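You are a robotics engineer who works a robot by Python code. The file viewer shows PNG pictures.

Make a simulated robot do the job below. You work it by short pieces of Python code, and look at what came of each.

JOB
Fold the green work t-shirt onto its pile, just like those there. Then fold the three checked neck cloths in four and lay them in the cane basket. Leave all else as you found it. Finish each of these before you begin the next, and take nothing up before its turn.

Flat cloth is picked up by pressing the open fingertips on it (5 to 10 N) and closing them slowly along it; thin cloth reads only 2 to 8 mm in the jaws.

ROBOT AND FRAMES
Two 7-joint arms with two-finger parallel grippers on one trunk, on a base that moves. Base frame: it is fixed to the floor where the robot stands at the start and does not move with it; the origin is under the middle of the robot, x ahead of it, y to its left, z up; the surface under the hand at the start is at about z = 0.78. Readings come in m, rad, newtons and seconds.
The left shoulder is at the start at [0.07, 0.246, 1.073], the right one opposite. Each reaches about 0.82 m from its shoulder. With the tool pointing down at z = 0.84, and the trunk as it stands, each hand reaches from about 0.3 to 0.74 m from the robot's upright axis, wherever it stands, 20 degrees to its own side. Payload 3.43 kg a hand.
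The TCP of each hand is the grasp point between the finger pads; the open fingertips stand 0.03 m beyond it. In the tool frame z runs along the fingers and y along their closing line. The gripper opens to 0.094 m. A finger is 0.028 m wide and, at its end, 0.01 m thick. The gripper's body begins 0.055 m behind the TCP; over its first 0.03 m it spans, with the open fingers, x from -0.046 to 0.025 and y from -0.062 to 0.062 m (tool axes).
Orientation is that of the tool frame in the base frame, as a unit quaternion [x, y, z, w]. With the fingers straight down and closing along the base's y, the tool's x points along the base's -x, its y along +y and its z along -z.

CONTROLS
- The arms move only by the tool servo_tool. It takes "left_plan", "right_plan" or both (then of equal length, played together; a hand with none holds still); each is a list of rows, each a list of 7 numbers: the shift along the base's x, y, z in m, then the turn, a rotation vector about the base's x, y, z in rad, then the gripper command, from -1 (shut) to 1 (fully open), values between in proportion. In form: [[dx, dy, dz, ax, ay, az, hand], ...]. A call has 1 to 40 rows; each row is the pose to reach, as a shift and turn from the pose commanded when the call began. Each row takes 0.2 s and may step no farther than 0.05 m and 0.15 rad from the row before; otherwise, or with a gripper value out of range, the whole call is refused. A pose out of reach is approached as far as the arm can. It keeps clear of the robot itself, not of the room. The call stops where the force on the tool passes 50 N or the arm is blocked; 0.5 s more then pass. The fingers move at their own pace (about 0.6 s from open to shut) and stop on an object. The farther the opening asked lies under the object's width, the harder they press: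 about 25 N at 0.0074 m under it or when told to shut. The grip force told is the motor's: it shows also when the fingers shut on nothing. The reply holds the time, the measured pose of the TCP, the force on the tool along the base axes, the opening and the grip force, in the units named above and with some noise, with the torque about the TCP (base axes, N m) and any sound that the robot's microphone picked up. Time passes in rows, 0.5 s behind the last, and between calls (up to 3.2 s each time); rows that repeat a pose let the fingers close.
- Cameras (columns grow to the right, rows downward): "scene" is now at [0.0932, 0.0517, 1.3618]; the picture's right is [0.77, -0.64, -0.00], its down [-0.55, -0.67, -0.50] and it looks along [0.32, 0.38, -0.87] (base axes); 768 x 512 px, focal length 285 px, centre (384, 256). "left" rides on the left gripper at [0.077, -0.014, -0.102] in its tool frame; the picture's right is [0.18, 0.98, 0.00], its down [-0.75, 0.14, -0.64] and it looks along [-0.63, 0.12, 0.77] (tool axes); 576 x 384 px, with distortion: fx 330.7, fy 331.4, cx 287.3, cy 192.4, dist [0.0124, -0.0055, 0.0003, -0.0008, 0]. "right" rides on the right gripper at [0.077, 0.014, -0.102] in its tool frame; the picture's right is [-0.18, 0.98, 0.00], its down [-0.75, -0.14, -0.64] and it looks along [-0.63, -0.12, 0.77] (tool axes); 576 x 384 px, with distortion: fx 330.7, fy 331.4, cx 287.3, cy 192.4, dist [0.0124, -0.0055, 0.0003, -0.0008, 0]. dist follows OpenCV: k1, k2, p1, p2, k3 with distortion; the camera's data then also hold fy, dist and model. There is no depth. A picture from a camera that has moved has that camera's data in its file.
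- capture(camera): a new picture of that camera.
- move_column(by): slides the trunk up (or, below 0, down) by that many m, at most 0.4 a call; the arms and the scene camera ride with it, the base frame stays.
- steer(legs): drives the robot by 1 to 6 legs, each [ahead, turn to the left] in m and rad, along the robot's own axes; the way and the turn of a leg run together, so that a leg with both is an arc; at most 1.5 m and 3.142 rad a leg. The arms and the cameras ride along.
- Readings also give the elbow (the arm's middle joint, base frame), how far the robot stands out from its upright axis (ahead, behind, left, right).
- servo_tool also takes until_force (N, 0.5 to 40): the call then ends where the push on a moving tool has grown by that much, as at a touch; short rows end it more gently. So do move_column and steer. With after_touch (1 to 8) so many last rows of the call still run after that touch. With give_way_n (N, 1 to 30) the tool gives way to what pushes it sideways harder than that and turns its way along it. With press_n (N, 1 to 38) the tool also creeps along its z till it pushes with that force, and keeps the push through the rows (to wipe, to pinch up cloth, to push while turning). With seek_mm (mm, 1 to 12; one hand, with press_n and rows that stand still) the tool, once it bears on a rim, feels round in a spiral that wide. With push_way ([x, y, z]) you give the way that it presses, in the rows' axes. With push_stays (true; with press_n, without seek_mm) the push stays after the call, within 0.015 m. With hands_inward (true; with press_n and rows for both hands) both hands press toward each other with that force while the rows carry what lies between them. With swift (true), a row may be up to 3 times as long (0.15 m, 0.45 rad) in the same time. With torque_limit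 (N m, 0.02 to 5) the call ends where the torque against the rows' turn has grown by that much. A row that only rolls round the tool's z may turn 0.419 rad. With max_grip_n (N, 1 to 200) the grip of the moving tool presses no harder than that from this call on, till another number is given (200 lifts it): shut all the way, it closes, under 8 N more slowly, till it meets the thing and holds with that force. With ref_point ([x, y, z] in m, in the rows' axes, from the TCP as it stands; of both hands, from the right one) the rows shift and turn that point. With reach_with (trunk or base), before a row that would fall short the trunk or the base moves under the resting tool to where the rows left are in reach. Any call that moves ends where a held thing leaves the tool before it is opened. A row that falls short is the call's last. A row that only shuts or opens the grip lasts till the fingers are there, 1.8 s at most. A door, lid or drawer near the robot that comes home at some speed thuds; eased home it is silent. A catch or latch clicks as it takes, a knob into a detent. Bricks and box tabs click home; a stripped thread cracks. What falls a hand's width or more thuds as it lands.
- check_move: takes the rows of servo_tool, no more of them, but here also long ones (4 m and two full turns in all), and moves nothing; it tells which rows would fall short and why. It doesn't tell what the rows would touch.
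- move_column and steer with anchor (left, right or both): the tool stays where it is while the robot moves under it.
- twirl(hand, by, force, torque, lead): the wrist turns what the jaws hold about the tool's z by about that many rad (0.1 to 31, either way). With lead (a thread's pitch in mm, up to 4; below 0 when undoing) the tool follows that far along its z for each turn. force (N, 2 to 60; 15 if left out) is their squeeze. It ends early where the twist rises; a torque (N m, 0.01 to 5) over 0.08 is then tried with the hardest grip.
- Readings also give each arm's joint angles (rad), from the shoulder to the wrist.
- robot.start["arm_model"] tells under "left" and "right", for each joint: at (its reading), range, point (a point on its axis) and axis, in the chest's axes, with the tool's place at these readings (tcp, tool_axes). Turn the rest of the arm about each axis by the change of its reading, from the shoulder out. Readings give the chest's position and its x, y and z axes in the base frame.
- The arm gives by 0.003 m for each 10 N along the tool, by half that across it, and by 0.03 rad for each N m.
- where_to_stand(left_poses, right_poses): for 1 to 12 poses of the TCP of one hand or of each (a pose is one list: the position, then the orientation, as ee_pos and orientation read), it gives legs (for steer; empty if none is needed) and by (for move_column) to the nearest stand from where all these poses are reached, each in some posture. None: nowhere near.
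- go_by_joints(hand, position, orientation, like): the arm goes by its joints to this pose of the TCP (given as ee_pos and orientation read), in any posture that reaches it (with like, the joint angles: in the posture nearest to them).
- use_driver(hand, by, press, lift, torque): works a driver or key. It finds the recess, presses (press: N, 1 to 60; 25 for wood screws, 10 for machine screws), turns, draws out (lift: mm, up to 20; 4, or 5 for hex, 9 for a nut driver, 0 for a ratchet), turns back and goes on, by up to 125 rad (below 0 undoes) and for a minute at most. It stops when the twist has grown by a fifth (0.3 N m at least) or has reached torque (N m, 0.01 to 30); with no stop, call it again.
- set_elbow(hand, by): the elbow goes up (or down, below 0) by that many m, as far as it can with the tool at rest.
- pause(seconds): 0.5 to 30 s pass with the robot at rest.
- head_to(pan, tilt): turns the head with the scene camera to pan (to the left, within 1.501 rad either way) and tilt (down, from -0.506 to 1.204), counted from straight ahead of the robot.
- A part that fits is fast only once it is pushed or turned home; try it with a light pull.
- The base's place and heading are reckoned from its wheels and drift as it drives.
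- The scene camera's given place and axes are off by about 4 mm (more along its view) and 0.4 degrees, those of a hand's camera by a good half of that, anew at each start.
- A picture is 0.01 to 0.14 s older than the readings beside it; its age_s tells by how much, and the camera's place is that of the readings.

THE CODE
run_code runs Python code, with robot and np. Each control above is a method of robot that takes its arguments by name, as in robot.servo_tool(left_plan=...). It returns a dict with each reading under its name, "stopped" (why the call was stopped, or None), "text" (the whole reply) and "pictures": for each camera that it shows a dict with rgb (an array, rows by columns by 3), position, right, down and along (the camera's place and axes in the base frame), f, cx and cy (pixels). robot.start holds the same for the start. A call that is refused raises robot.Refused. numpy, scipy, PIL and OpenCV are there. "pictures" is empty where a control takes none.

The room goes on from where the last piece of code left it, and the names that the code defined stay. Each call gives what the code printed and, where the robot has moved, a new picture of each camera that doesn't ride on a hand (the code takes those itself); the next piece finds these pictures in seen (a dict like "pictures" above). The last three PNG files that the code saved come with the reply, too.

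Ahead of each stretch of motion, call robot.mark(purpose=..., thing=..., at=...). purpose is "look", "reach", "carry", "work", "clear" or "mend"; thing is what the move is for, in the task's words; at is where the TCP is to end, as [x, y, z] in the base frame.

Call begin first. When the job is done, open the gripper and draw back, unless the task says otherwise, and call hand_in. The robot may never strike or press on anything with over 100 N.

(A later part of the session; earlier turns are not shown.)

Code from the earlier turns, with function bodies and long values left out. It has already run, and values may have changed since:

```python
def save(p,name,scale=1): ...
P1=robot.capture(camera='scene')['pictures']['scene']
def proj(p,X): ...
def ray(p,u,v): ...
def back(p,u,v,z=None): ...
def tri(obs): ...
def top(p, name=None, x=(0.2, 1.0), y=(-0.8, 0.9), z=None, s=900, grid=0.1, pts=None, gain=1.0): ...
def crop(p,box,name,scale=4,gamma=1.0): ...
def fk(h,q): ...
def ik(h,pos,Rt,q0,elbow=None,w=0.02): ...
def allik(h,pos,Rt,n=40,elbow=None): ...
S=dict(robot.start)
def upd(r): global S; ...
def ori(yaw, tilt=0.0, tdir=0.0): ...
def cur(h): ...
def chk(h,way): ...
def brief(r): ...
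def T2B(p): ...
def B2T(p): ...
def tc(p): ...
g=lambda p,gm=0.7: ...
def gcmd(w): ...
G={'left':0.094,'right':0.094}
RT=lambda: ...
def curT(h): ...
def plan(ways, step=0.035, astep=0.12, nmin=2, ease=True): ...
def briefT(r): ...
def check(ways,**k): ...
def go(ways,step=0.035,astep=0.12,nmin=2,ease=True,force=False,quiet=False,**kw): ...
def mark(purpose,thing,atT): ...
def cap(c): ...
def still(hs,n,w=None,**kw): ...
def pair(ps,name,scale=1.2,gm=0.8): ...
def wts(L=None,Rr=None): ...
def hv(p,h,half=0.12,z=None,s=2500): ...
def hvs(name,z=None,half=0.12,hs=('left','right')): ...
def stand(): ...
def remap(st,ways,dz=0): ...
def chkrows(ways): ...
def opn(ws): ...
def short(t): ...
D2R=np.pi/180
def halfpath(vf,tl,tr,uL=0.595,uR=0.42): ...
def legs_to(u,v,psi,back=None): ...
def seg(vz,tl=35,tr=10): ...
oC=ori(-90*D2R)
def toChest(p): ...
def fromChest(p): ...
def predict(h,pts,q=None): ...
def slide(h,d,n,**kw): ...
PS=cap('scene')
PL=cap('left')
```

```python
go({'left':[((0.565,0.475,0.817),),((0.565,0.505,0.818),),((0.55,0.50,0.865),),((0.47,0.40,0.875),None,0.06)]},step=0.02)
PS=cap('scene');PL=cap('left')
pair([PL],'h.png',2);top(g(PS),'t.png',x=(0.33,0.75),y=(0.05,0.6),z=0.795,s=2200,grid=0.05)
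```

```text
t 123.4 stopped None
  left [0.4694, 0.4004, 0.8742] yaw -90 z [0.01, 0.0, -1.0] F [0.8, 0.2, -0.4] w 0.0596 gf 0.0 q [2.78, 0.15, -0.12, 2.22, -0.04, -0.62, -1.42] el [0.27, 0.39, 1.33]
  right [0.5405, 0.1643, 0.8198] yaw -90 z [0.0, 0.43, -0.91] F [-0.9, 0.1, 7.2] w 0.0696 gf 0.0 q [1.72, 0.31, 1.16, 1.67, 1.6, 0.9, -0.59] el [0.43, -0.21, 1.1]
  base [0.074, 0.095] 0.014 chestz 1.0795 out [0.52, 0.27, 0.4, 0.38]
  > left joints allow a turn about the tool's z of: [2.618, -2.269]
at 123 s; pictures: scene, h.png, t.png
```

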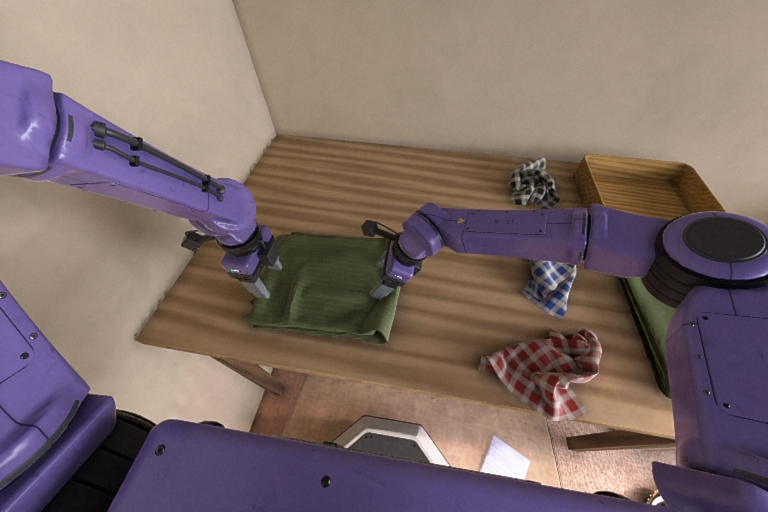

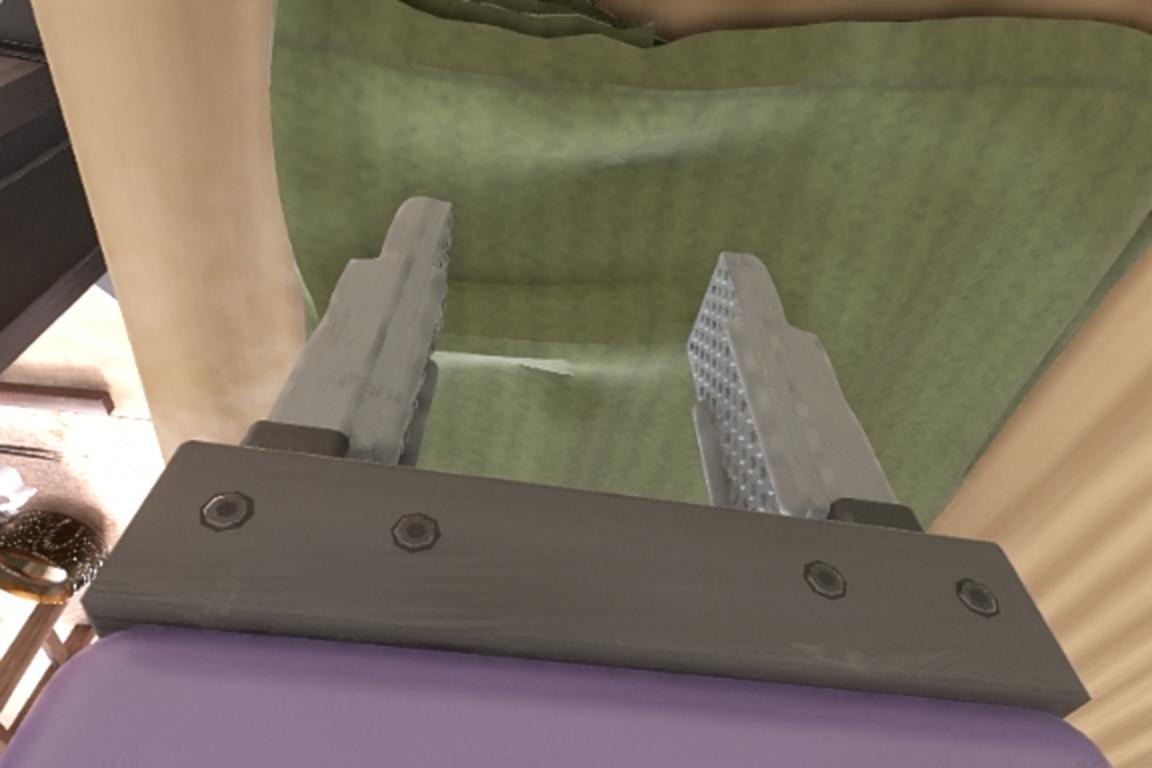

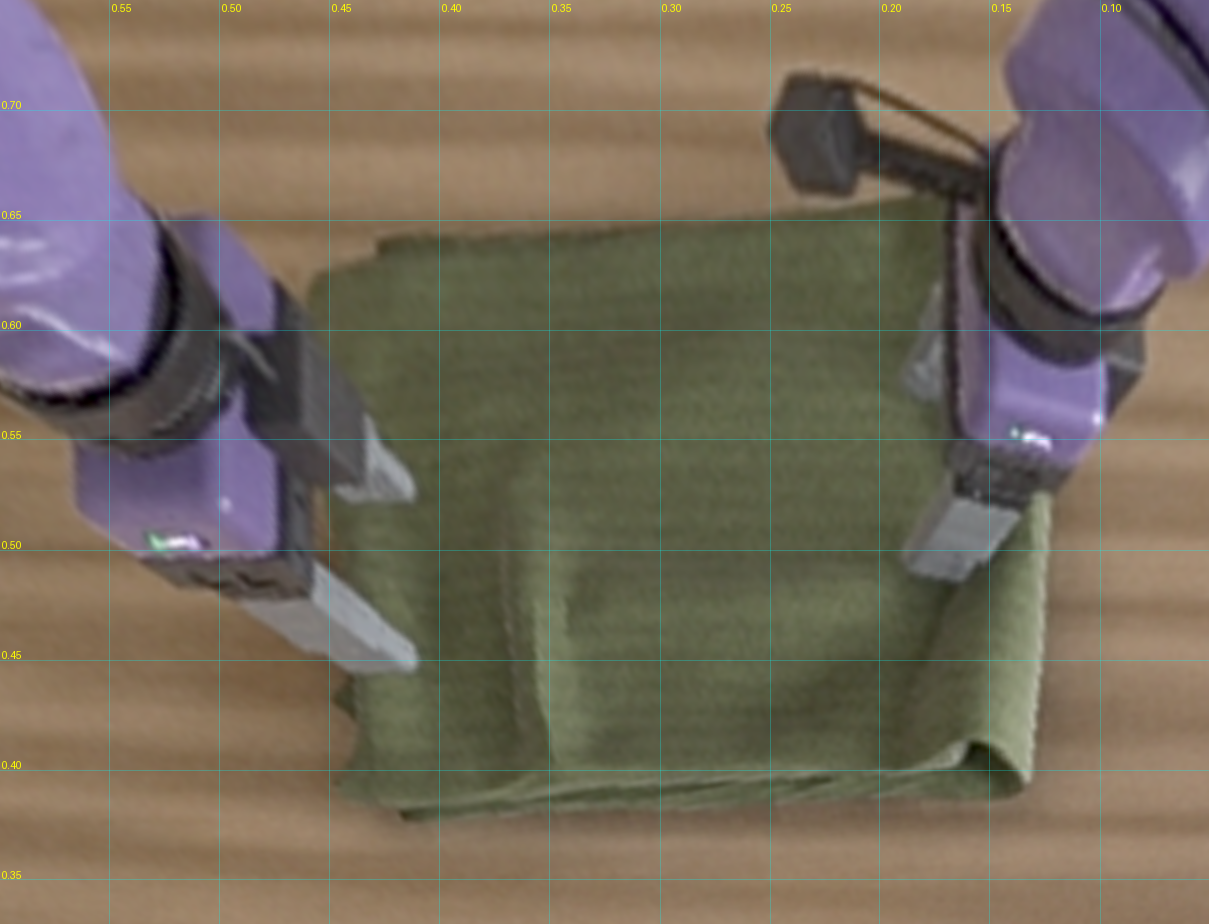

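```python
mark('mend','green work t-shirt',(0.45,0.49,0.82))
go({'left':[((0.452,0.39,0.84),),((0.45,0.392,0.8175),)]},step=0.02,quiet=True)
go({'left':[((0.45,0.44,0.8165),),((0.45,0.49,0.8165),),((0.47,0.49,0.87),),((0.53,0.42,0.89),None,0.05)]},step=0.018)
PS=cap('scene');PL=cap('left')
pair([PL],'h.png',2);top(g(PS),'t.png',x=(0.33,0.75),y=(0.05,0.6),z=0.795,s=2200,grid=0.05)
```

```text
t 128.7 stopped None
  left [0.5299, 0.421, 0.888] yaw -90 z [0.0, 0.0, -1.0] F [-0.1, 0.5, -0.2] w 0.0518 gf 0.0 q [2.67, 0.2, -0.11, 1.97, 0.01, -0.8, -1.41] el [0.3, 0.4, 1.31]
  right [0.5404, 0.1645, 0.8196] yaw -90 z [0.0, 0.43, -0.91] F [-0.9, 0.5, 7.8] w 0.0696 gf 0.0 q [1.72, 0.31, 1.16, 1.67, 1.6, 0.9, -0.58] el [0.43, -0.21, 1.1]
  base [0.074, 0.095] 0.014 chestz 1.0794 out [0.52, 0.27, 0.42, 0.38]
  > left joints allow a turn about the tool's z of: [2.443, -2.443]
at 129 s; pictures: scene, h.png, t.png
```

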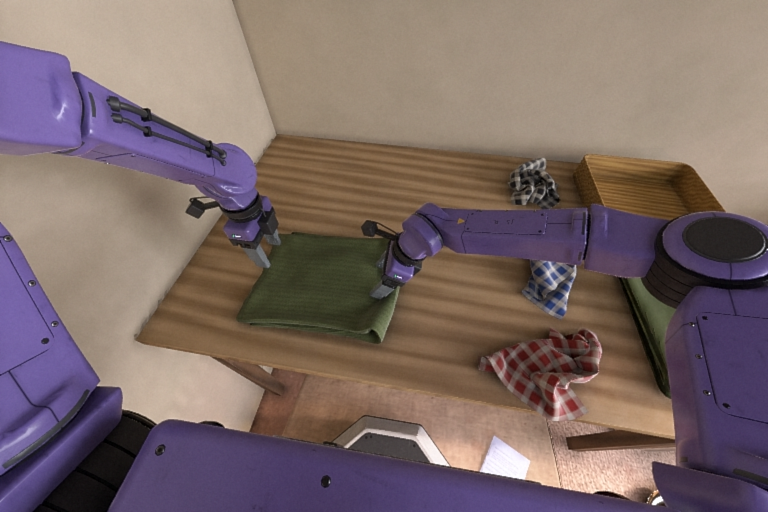

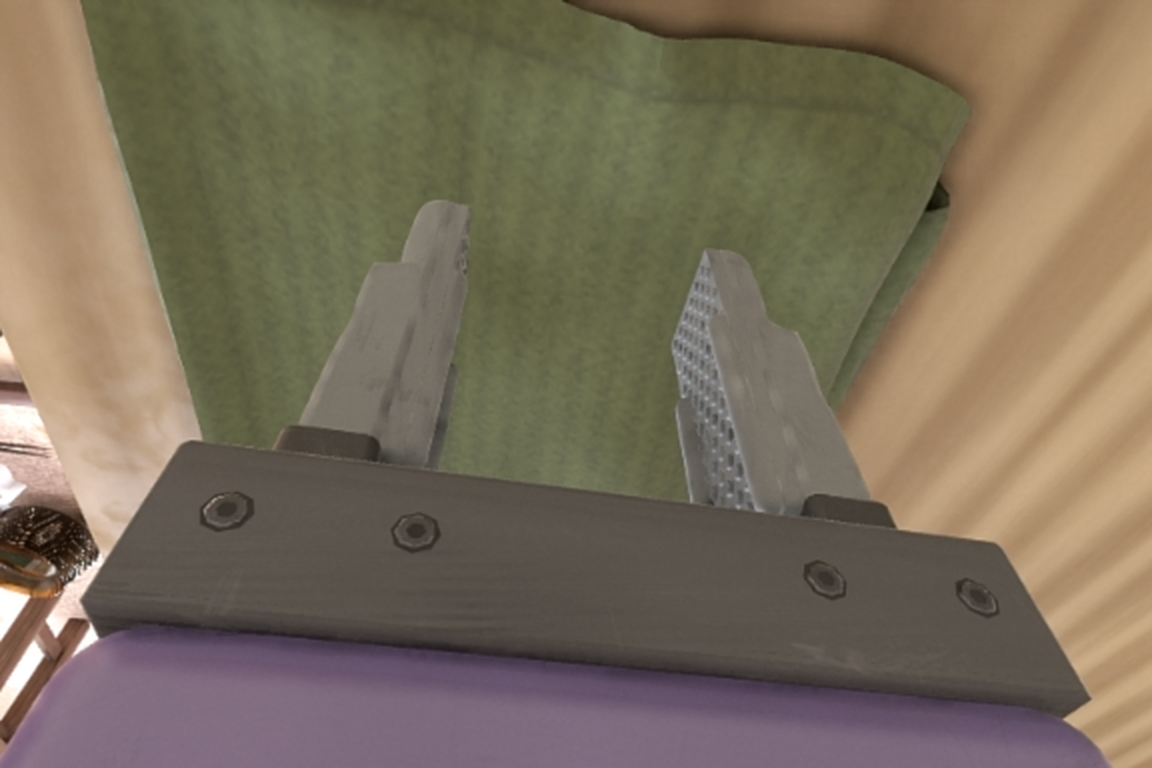

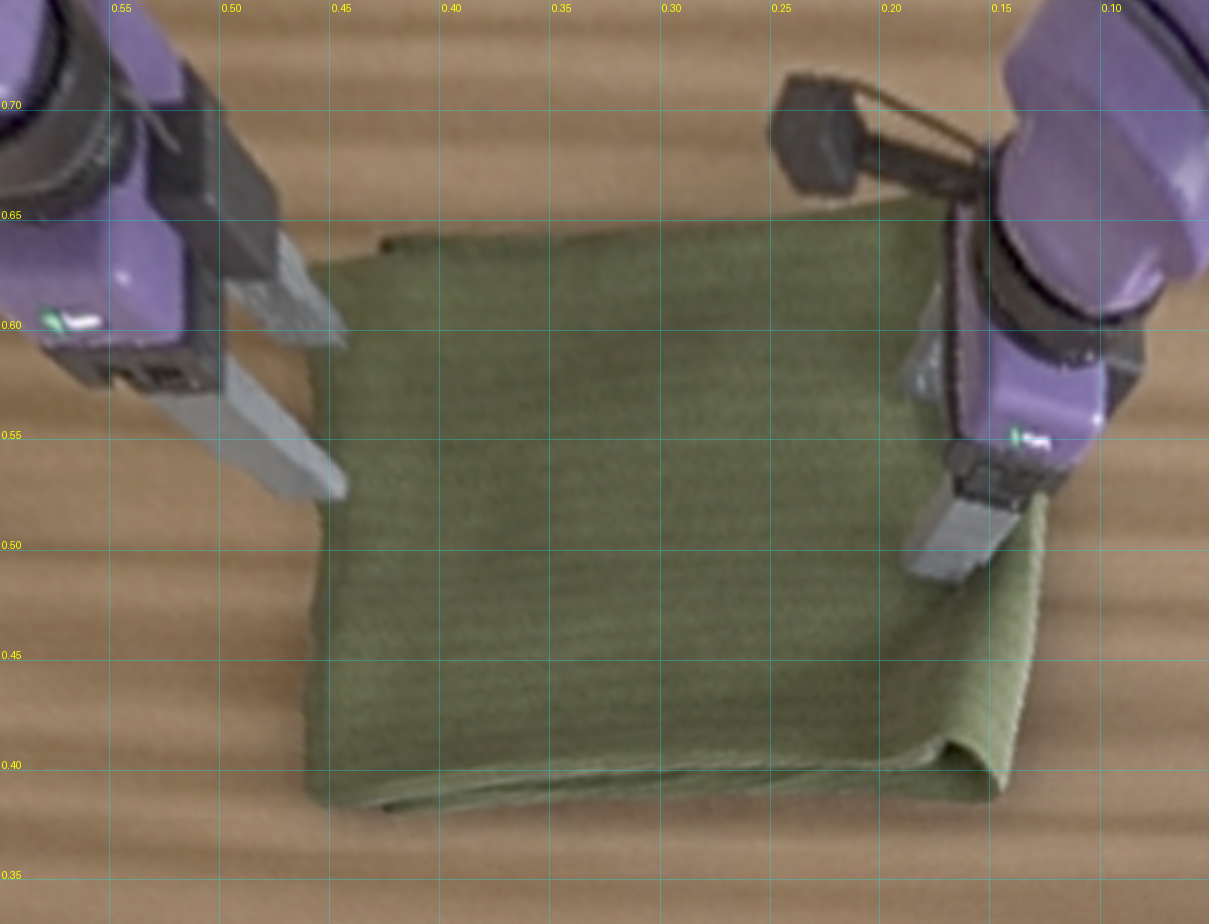

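```python
def lifted(yl,yr,c=(0.527,0.14),hs=0.1):
    L=[];Rr=[]
    def add(cu,cv,z,a,tilt=0):
        d=np.array([np.cos(a*D2R),np.sin(a*D2R),0])*hs;C=np.array([cu,cv,z])
        L.append((C+d,ori((yl+a)*D2R,tilt*D2R,(a-90)*D2R)));Rr.append((C-d,ori((yr+a)*D2R,tilt*D2R,(a-90)*D2R)))
    return L,Rr,add
for yl,yr in[(0,-179.9),(-179.9,-179.9)]:
    L,Rr,add=lifted(yl,yr)
    L.append(((0.62,0.3,0.9),ori((-90+yl)/2*D2R)));Rr.append(((0.46,0.14,0.88),ori(-130*D2R)))
    add(0.527,0.14,0.87,0);add(0.527,0.14,0.82,0);add(0.527,0.17,0.95,0);add(0.52,0.17,1.08,0);add(0.52,0.13,1.08,45);add(0.52,0.1,1.08,90)
    print(yl,yr,short(chkrows({'left':L,'right':Rr})))
    # lay down
    for st in[(0.12,-0.45,-5*D2R),(0.14,-0.35,-20*D2R)]:
        L2,R2,add2=lifted(yl,yr)
        for u,z,tl in[(0.6,1.26,0),(0.735,1.19,10),(0.735,1.145,15),(0.6,1.11,25),(0.46,1.0,40),(0.362,0.846,50),(0.31,0.86,50)]:add2(u,-0.523,z,90,tl)
        w=remap(st,{'left':L2,'right':R2},dz=0.18)
        print('   ',np.round(st,2),short(chkrows({'left':L+w['left'],'right':Rr+w['right']})))
top(tc(P1),'f1.png',x=(-0.4,1.2),y=(-1.8,0.4),z=0.0,s=600,grid=0.2)
top(PS,'f2.png',x=(-0.4,1.2),y=(-1.8,0.4),z=0.0,s=600,grid=0.2)
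```

```text
0 -179.9 every row is in reach
    [ 0.12 -0.45 -0.09] l[13, 14] hit the robot's body 0.134 m and 0.175 | r[12, 13, 14] joint 4 at its end  0.063 m and 0.105
    [ 0.14 -0.35 -0.35] l[13, 14] hit the robot's body 0.137 m and 0.157 | r[12, 13, 14] joint 4 at its end  0.018 m and 0.035
-179.9 -179.9 every row is in reach
    [ 0.12 -0.45 -0.09] l[13, 14] hit the robot's body 0.147 m and 0.157 | r[12, 13, 14] joint 4 at its end  0.063 m and 0.105
    [ 0.14 -0.35 -0.35] l[12, 13, 14] hit the robot's body 0.019 m and 0.035 | r[12, 13, 14] joint 4 at its end  0.018 m and 0.035
at 132 s; pictures: scene, f1.png, f2.png
```

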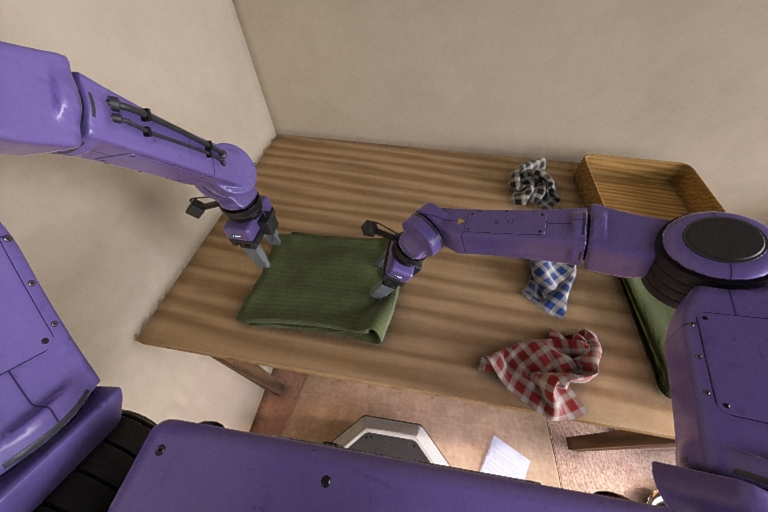

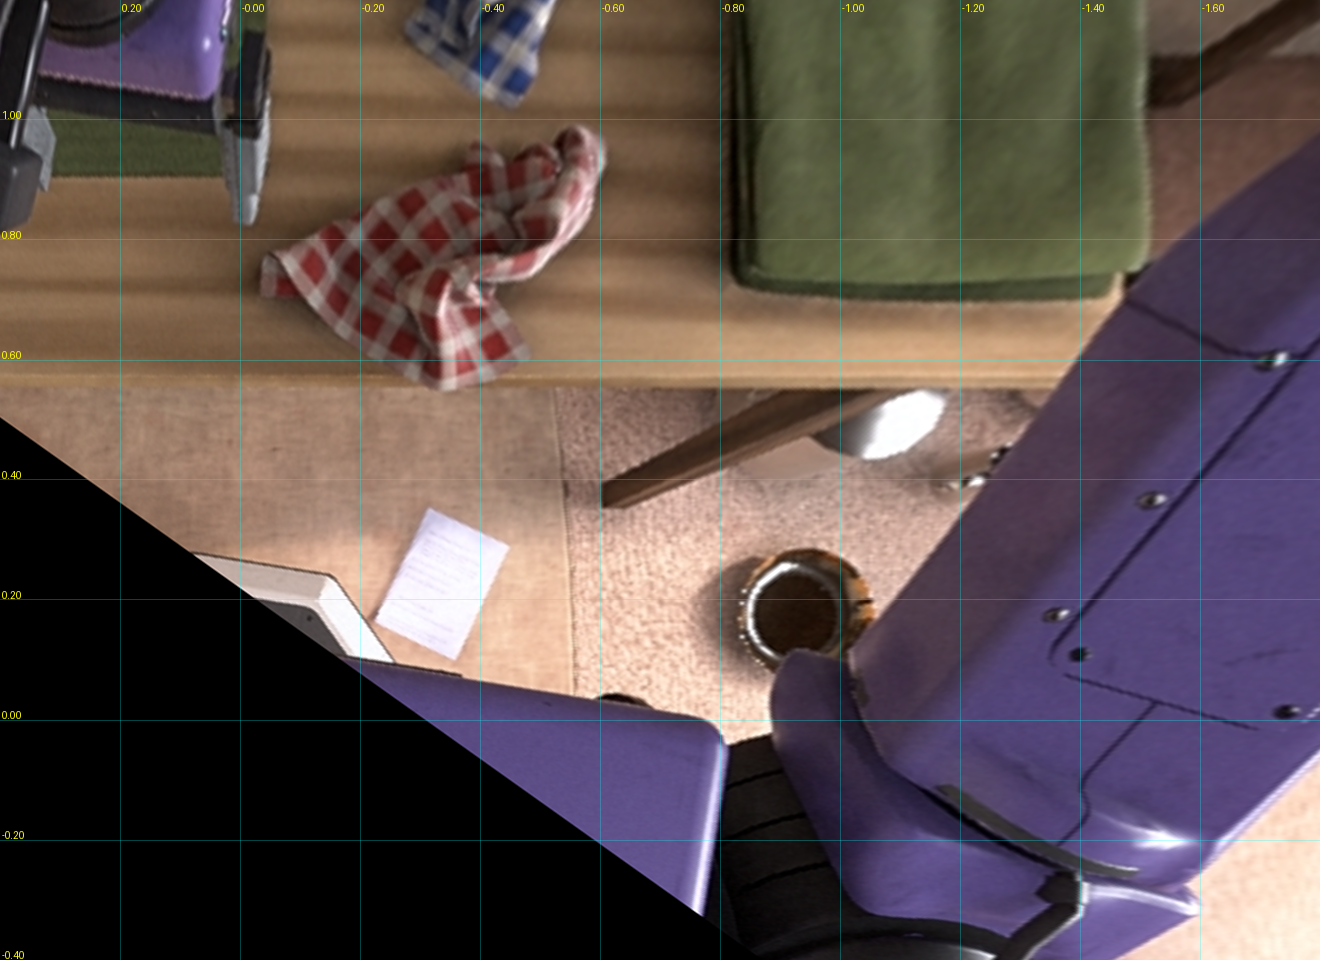

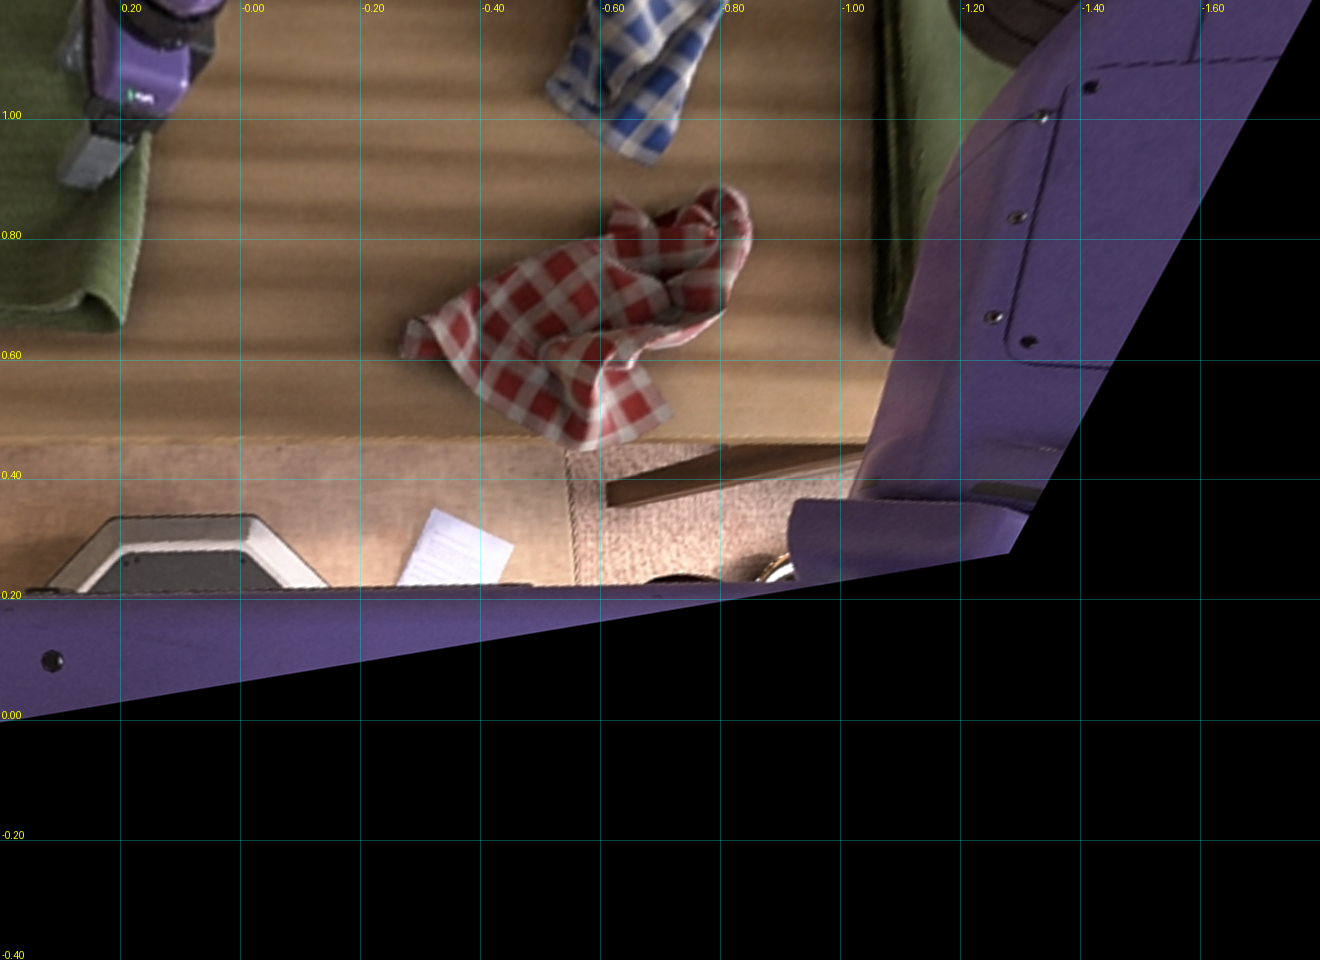

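```python
def laypath(yl,yr,t0=35,t1=15,cv=-0.523):
    L2,R2,add2=lifted(yl,yr)
    for u,z,tl in[(0.6,1.24,t0/2),(0.715,1.19,t0),(0.715,1.14,t0),(0.6,1.10,t0),(0.47,1.0,(t0+t1)/2),(0.378,0.85,t1),(0.35,0.88,t1)]:add2(u,cv,z,90,tl)
    return {'left':L2,'right':R2}
yl,yr=0,-179.9
L,Rr,add=lifted(yl,yr)
L.append(((0.62,0.3,0.9),ori(-45*D2R)));Rr.append(((0.46,0.14,0.88),ori(-130*D2R)))
add(0.527,0.14,0.87,0);add(0.52,0.17,1.08,0);add(0.52,0.13,1.08,45);add(0.52,0.1,1.08,90)
for st in[(0.2,-0.1,-42),(0.2,-0.1,-50),(0.18,-0.14,-42),(0.22,-0.08,-48),(0.16,-0.2,-35),(0.15,-0.15,-45)]:
    for t0,t1 in[(40,10)]:
        w=remap((st[0],st[1],st[2]*D2R),laypath(yl,yr,t0,t1),dz=0.18)
        print(st,t0,t1,short(chkrows({'left':L+w['left'],'right':Rr+w['right']})))
```

```text
(0.2, -0.1, -42) 40 10 every row is in reach
(0.2, -0.1, -50) 40 10 every row is in reach
(0.18, -0.14, -42) 40 10 every row is in reach
(0.22, -0.08, -48) 40 10 every row is in reach
(0.16, -0.2, -35) 40 10 every row is in reach
(0.15, -0.15, -45) 40 10 every row is in reach
at 135 s; pictures: scene
```

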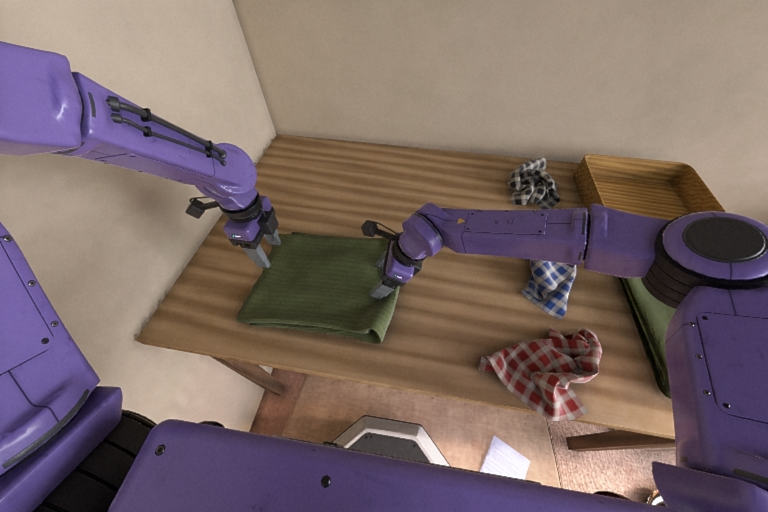

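```python
yl,yr=-179.9,-179.9
L,Rr,add=lifted(yl,yr)
L.append(((0.62,0.3,0.9),ori(-130*D2R)));Rr.append(((0.46,0.14,0.88),ori(-130*D2R)))
add(0.527,0.14,0.87,0);add(0.52,0.17,1.08,0);add(0.52,0.13,1.08,45);add(0.52,0.1,1.08,90)
w=remap((0.22,-0.08,-50*D2R),laypath(yl,yr,40,10),dz=0.18)
t=short(chkrows({'left':L+w['left'],'right':Rr+w['right']}));print(t)
assert 'every' in t
o180=ori(-179.9*D2R)
mark('reach','green work t-shirt',(0.625,0.14,0.82))
go({'left':[((0.55,0.40,0.89),ori(-100*D2R),0.05),((0.62,0.29,0.895),ori(-140*D2R),0.05),((0.625,0.14,0.865),o180,0.055)],
    'right':[((0.535,0.162,0.862),ori(-90*D2R,20*D2R,90*D2R),0.068),((0.44,0.14,0.875),ori(-135*D2R,5*D2R,90*D2R),0.06),((0.43,0.15,0.865),o180,0.055)]})
PS=cap('scene');PL=cap('left');PR=cap('right')
pair([PL,PR],'h.png');hvs('v.png',0.79,0.12);top(g(PS),'t.png',x=(0.33,0.75),y=(0.0,0.55),z=0.79,s=2200,grid=0.05)
```

```text
every row is in reach
t 142.6 stopped None
  left [0.6258, 0.1394, 0.8648] yaw -180 z [-0.0, 0.0, -1.0] F [0.8, 0.1, 0.3] w 0.0548 gf 0.2 q [2.18, -0.06, 0.56, 1.35, -0.21, -1.14, -2.14] el [0.39, 0.31, 1.22]
  right [0.4298, 0.1499, 0.8621] yaw -180 z [-0.01, 0.0, -1.0] F [-0.2, -0.1, 0.2] w 0.0566 gf 0.1 q [2.04, 0.11, 1.12, 1.9, 1.59, 1.27, 1.25] el [0.41, -0.15, 1.19]
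  base [0.074, 0.095] 0.014 chestz 1.0797 out [0.66, 0.27, 0.31, 0.32]
  > left joints allow a turn about the tool's z of: [1.396, -1.571]
  > right joints allow a turn about the tool's z of: [1.745, -4.189]
at 143 s; pictures: scene, h.png, v.png, t.png
```

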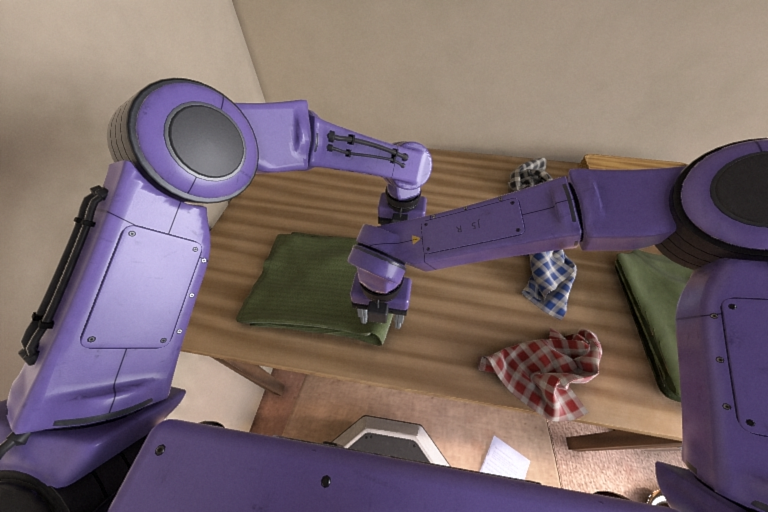

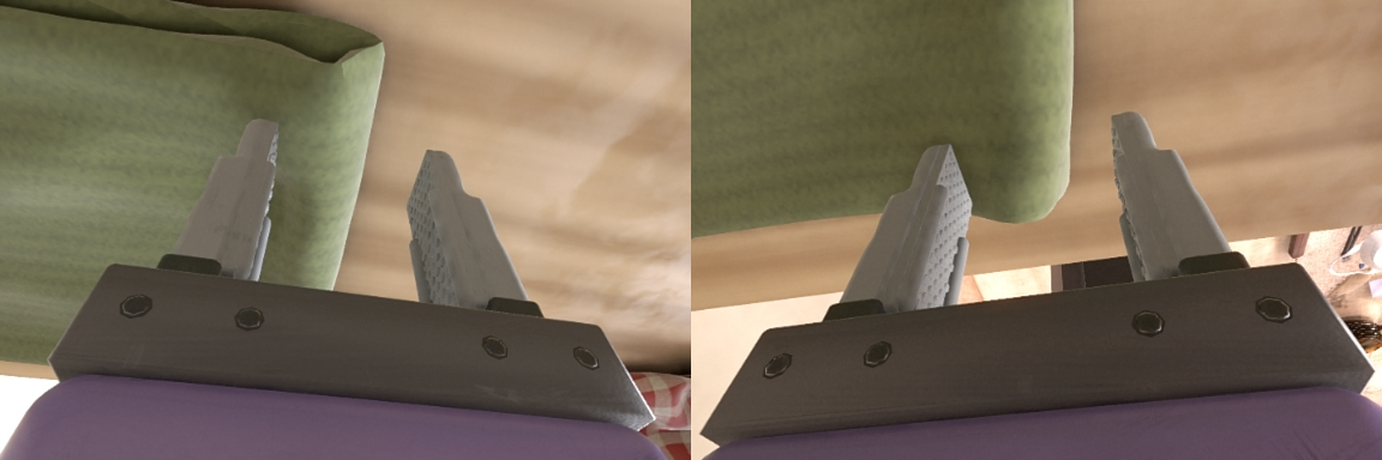

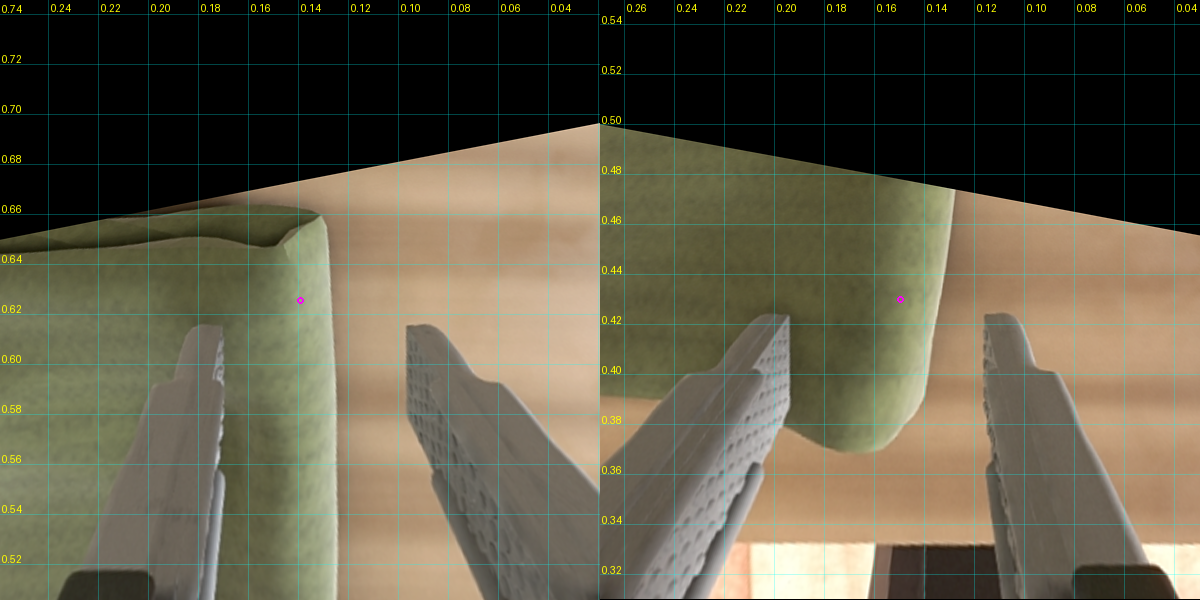

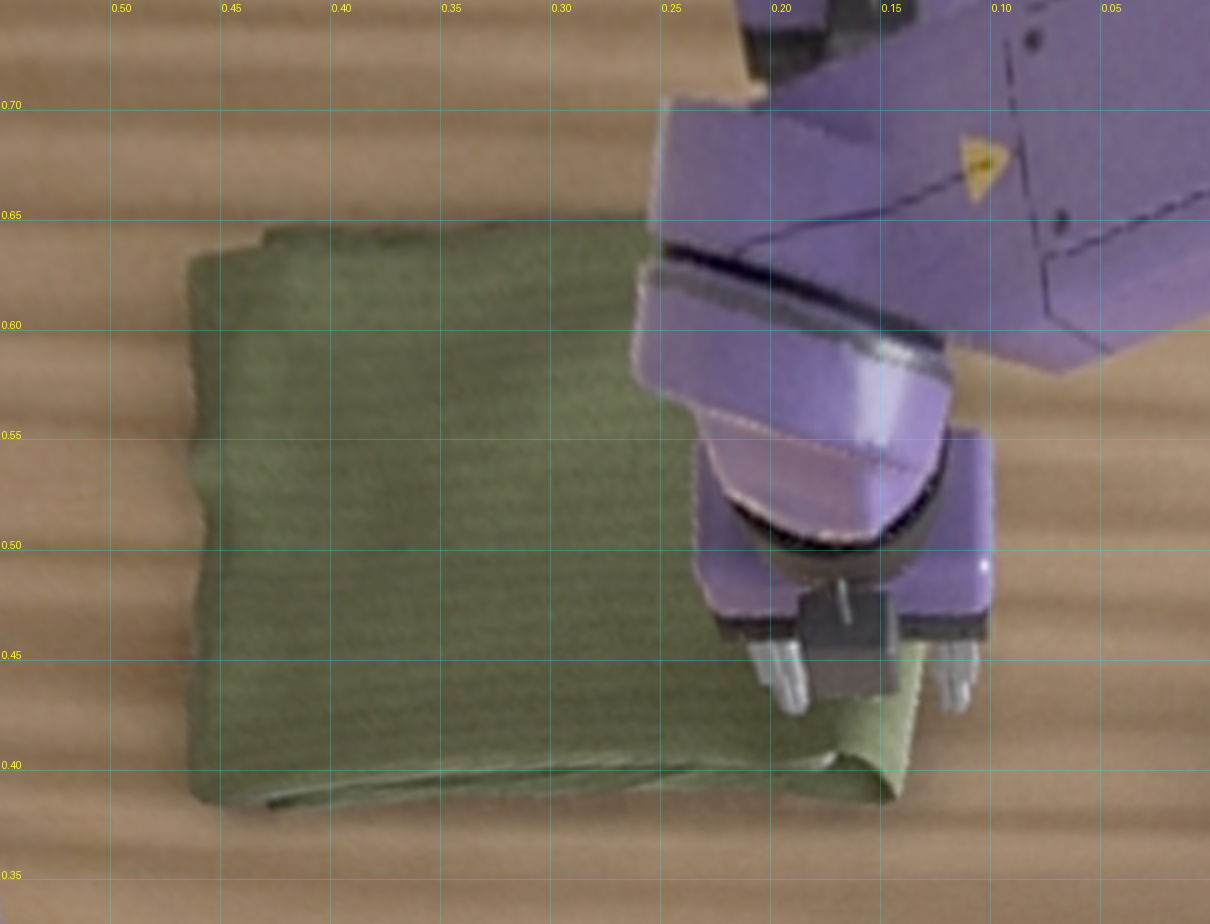

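```python
go({'left':[((0.622,0.146,0.85),),((0.622,0.146,0.8195),)],'right':[((0.432,0.156,0.85),),((0.432,0.156,0.8195),)]},step=0.018)
PLo=cap('left');PRo=cap('right')
still(['left','right'],3,w=0.0,max_grip_n=12)
PL=cap('left');PR=cap('right')
pair([PLo,PRo],'o.png');pair([PL,PR],'h.png')
```

```text
t 144.0 stopped None
  left [0.6221, 0.1462, 0.8208] yaw -180 z [-0.0, 0.0, -1.0] F [0.3, -0.0, 1.9] w 0.0548 gf 0.4 q [2.11, -0.07, 0.52, 1.36, -0.27, -1.03, -2.16] el [0.4, 0.31, 1.2]
  right [0.4322, 0.156, 0.8206] yaw -180 z [-0.01, 0.0, -1.0] F [-0.1, 0.0, 2.6] w 0.0566 gf 0.0 q [1.96, 0.05, 1.07, 1.85, 1.53, 1.2, 1.3] el [0.42, -0.14, 1.17]
  base [0.074, 0.095] 0.014 chestz 1.0798 out [0.65, 0.27, 0.31, 0.32]
  > left joints allow a turn about the tool's z of: [1.396, -1.571]
  > right joints allow a turn about the tool's z of: [1.745, -4.189]
t 147.5 stopped None
  left [0.6216, 0.1464, 0.8206] yaw -180 z [-0.01, -0.0, -1.0] F [-0.3, -0.6, 1.2] w 0.0096 gf 11.7 q [2.1, -0.07, 0.53, 1.36, -0.26, -1.03, -2.16] el [0.4, 0.31, 1.2]
  right [0.4316, 0.1563, 0.8207] yaw 180 z [-0.0, 0.0, -1.0] F [0.8, 1.0, 4.7] w 0.0118 gf 11.5 q [1.96, 0.05, 1.07, 1.86, 1.53, 1.2, 1.31] el [0.42, -0.14, 1.17]
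  base [0.074, 0.095] 0.014 chestz 1.0797 out [0.65, 0.27, 0.31, 0.31]
  > left joints allow a turn about the tool's z of: [1.396, -1.571]
  > right joints allow a turn about the tool's z of: [1.745, -4.189]
at 147 s; pictures: scene, o.png, h.png
```

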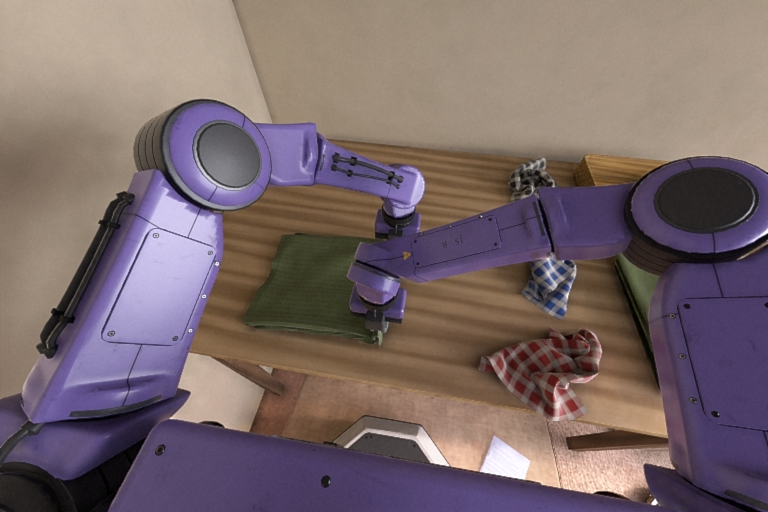

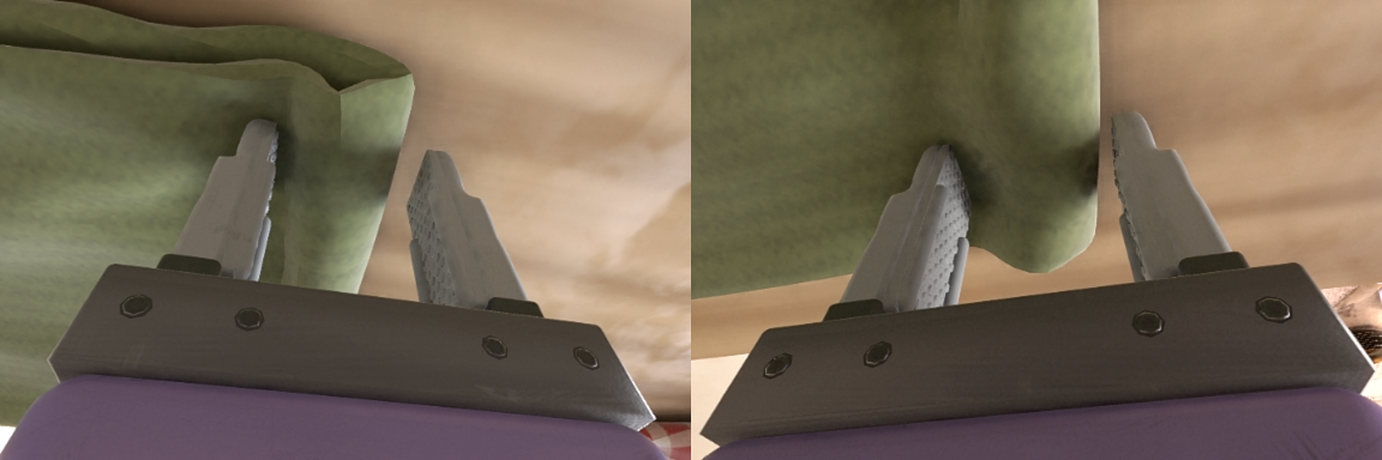

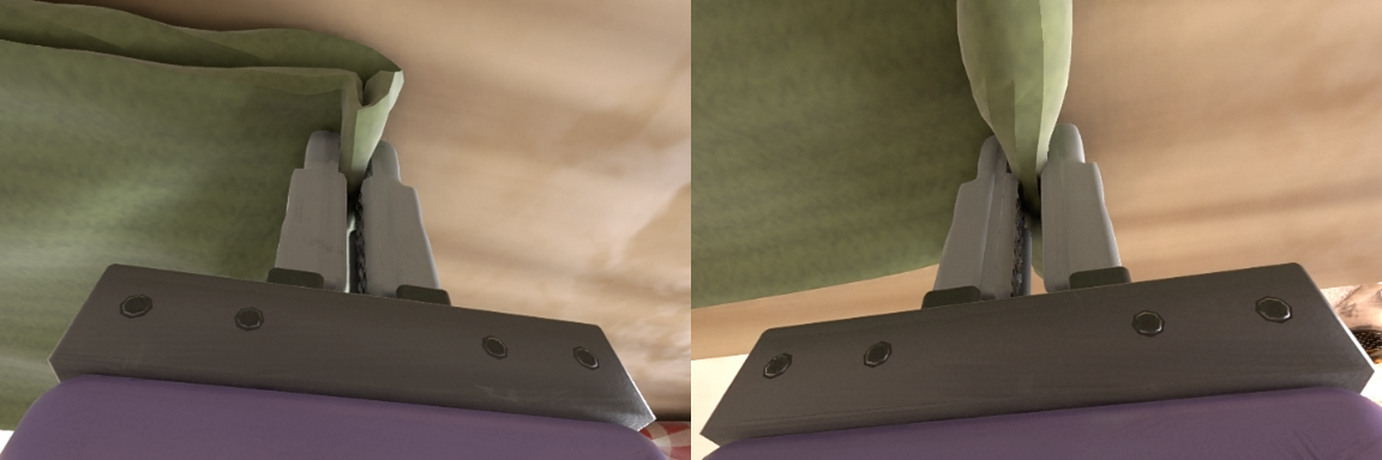

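```python
mark('carry','green work t-shirt',(0.62,0.2,1.26))
go({'left':[((0.622,0.155,0.87),),((0.62,0.19,0.97),),((0.618,0.2,1.07),)],'right':[((0.432,0.162,0.87),),((0.43,0.194,0.97),),((0.428,0.2,1.07),)]},step=0.028,quiet=True)
briefT(robot.move_column(by=0.18))
PS=cap('scene');PL=cap('left');PR=cap('right')
pair([PL,PR],'h.png');crop(PS,(230,150,560,420),'c.png',3.5,0.7)
```

```text
t 153.7 stopped None
  left [0.6174, 0.2002, 1.2481] yaw -179 z [-0.01, -0.0, -1.0] F [-0.2, 0.6, -1.1] w 0.0092 gf 10.8 q [2.53, 0.12, 0.61, 1.33, 0.06, -1.63, -2.1] el [0.33, 0.36, 1.48]
  right [0.4285, 0.1998, 1.2473] yaw 180 z [-0.01, 0.0, -1.0] F [-0.7, 0.0, -0.4] w 0.0115 gf 10.9 q [2.34, 0.04, 1.38, 1.58, 1.81, 1.74, 0.9] el [0.36, -0.13, 1.45]
  base [0.074, 0.095] 0.014 chestz 1.2591 out [0.65, 0.27, 0.34, 0.31]
at 154 s; pictures: scene, h.png, c.png
```

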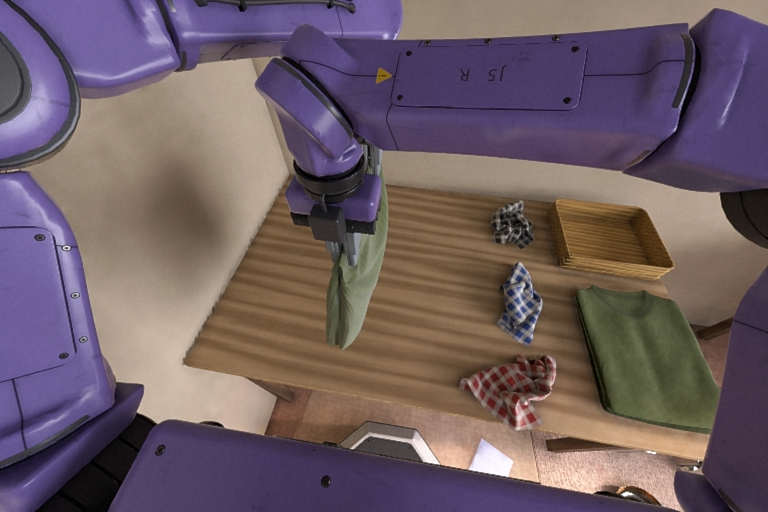

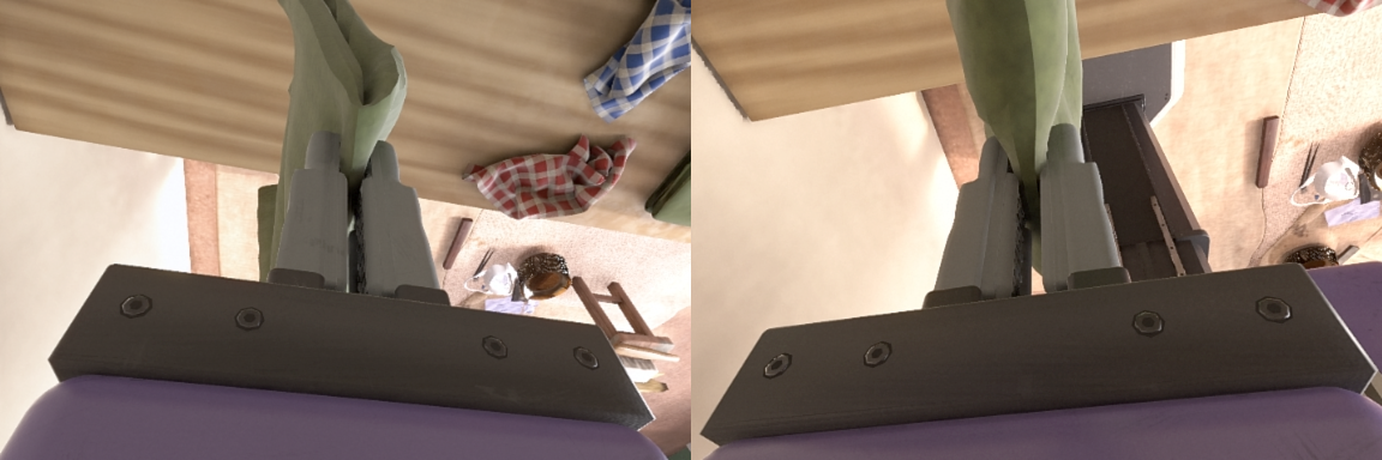

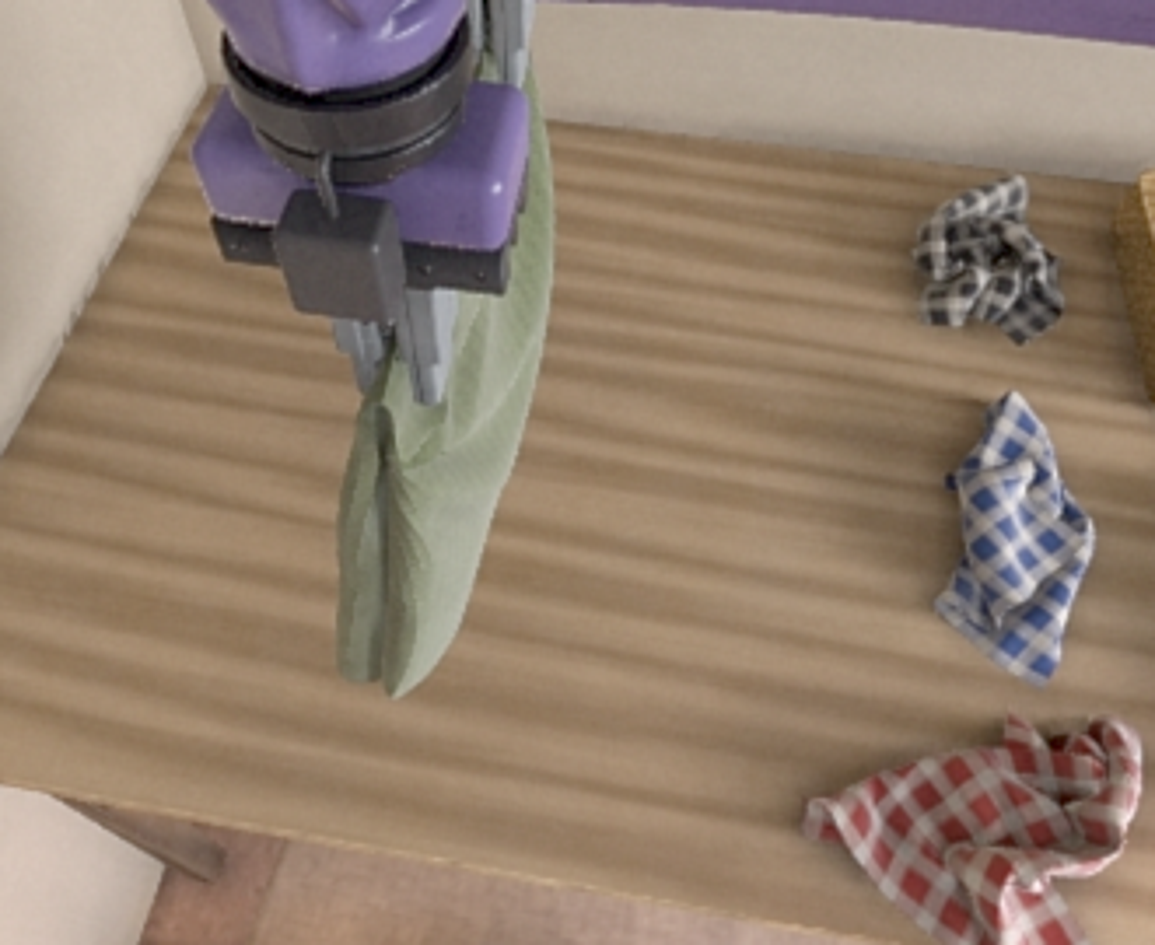

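```python
PH=PS
top(g(PH,0.8),'t.png',x=(0.28,1.15),y=(-0.8,0.0),z=0.78,s=1300,grid=0.05)
s=stand();d=np.array([0.215-s[0],-0.08-s[1]]);a=np.arctan2(d[1],d[0]);print(a,np.linalg.norm(d))
mark('carry','green work t-shirt',(0.62,-0.43,1.25))
briefT(robot.steer(legs=[[0,float(a-s[2])],[float(np.linalg.norm(d)),0]]))
PS=cap('scene');PL=cap('left');PR=cap('right')
top(g(PS,0.8),'t2.png',x=(0.28,0.9),y=(-0.8,-0.2),z=0.805,s=1600,grid=0.05)
top(g(PH,0.8),'t3.png',x=(0.28,0.9),y=(-0.8,-0.2),z=0.805,s=1600,grid=0.05)
```

```text
-0.8928620704768269 0.22529842341411543
t 158.7 stopped None
  left [0.6247, -0.4443, 1.2497] yaw 128 z [-0.0, -0.0, -1.0] F [-0.1, -0.5, -0.4] w 0.0085 gf 15.7 q [2.53, 0.13, 0.61, 1.33, 0.06, -1.63, -2.1] el [0.58, -0.12, 1.48]
  right [0.5104, -0.2944, 1.2487] yaw 127 z [-0.0, 0.01, -1.0] F [-0.1, 0.2, -0.4] w 0.0104 gf 10.4 q [2.34, 0.03, 1.38, 1.57, 1.81, 1.75, 0.89] el [0.21, -0.44, 1.45]
  base [0.21, -0.075] -0.908 chestz 1.2588 out [0.65, 0.27, 0.34, 0.31]
at 159 s; pictures: scene, t.png, t2.png, t3.png
```

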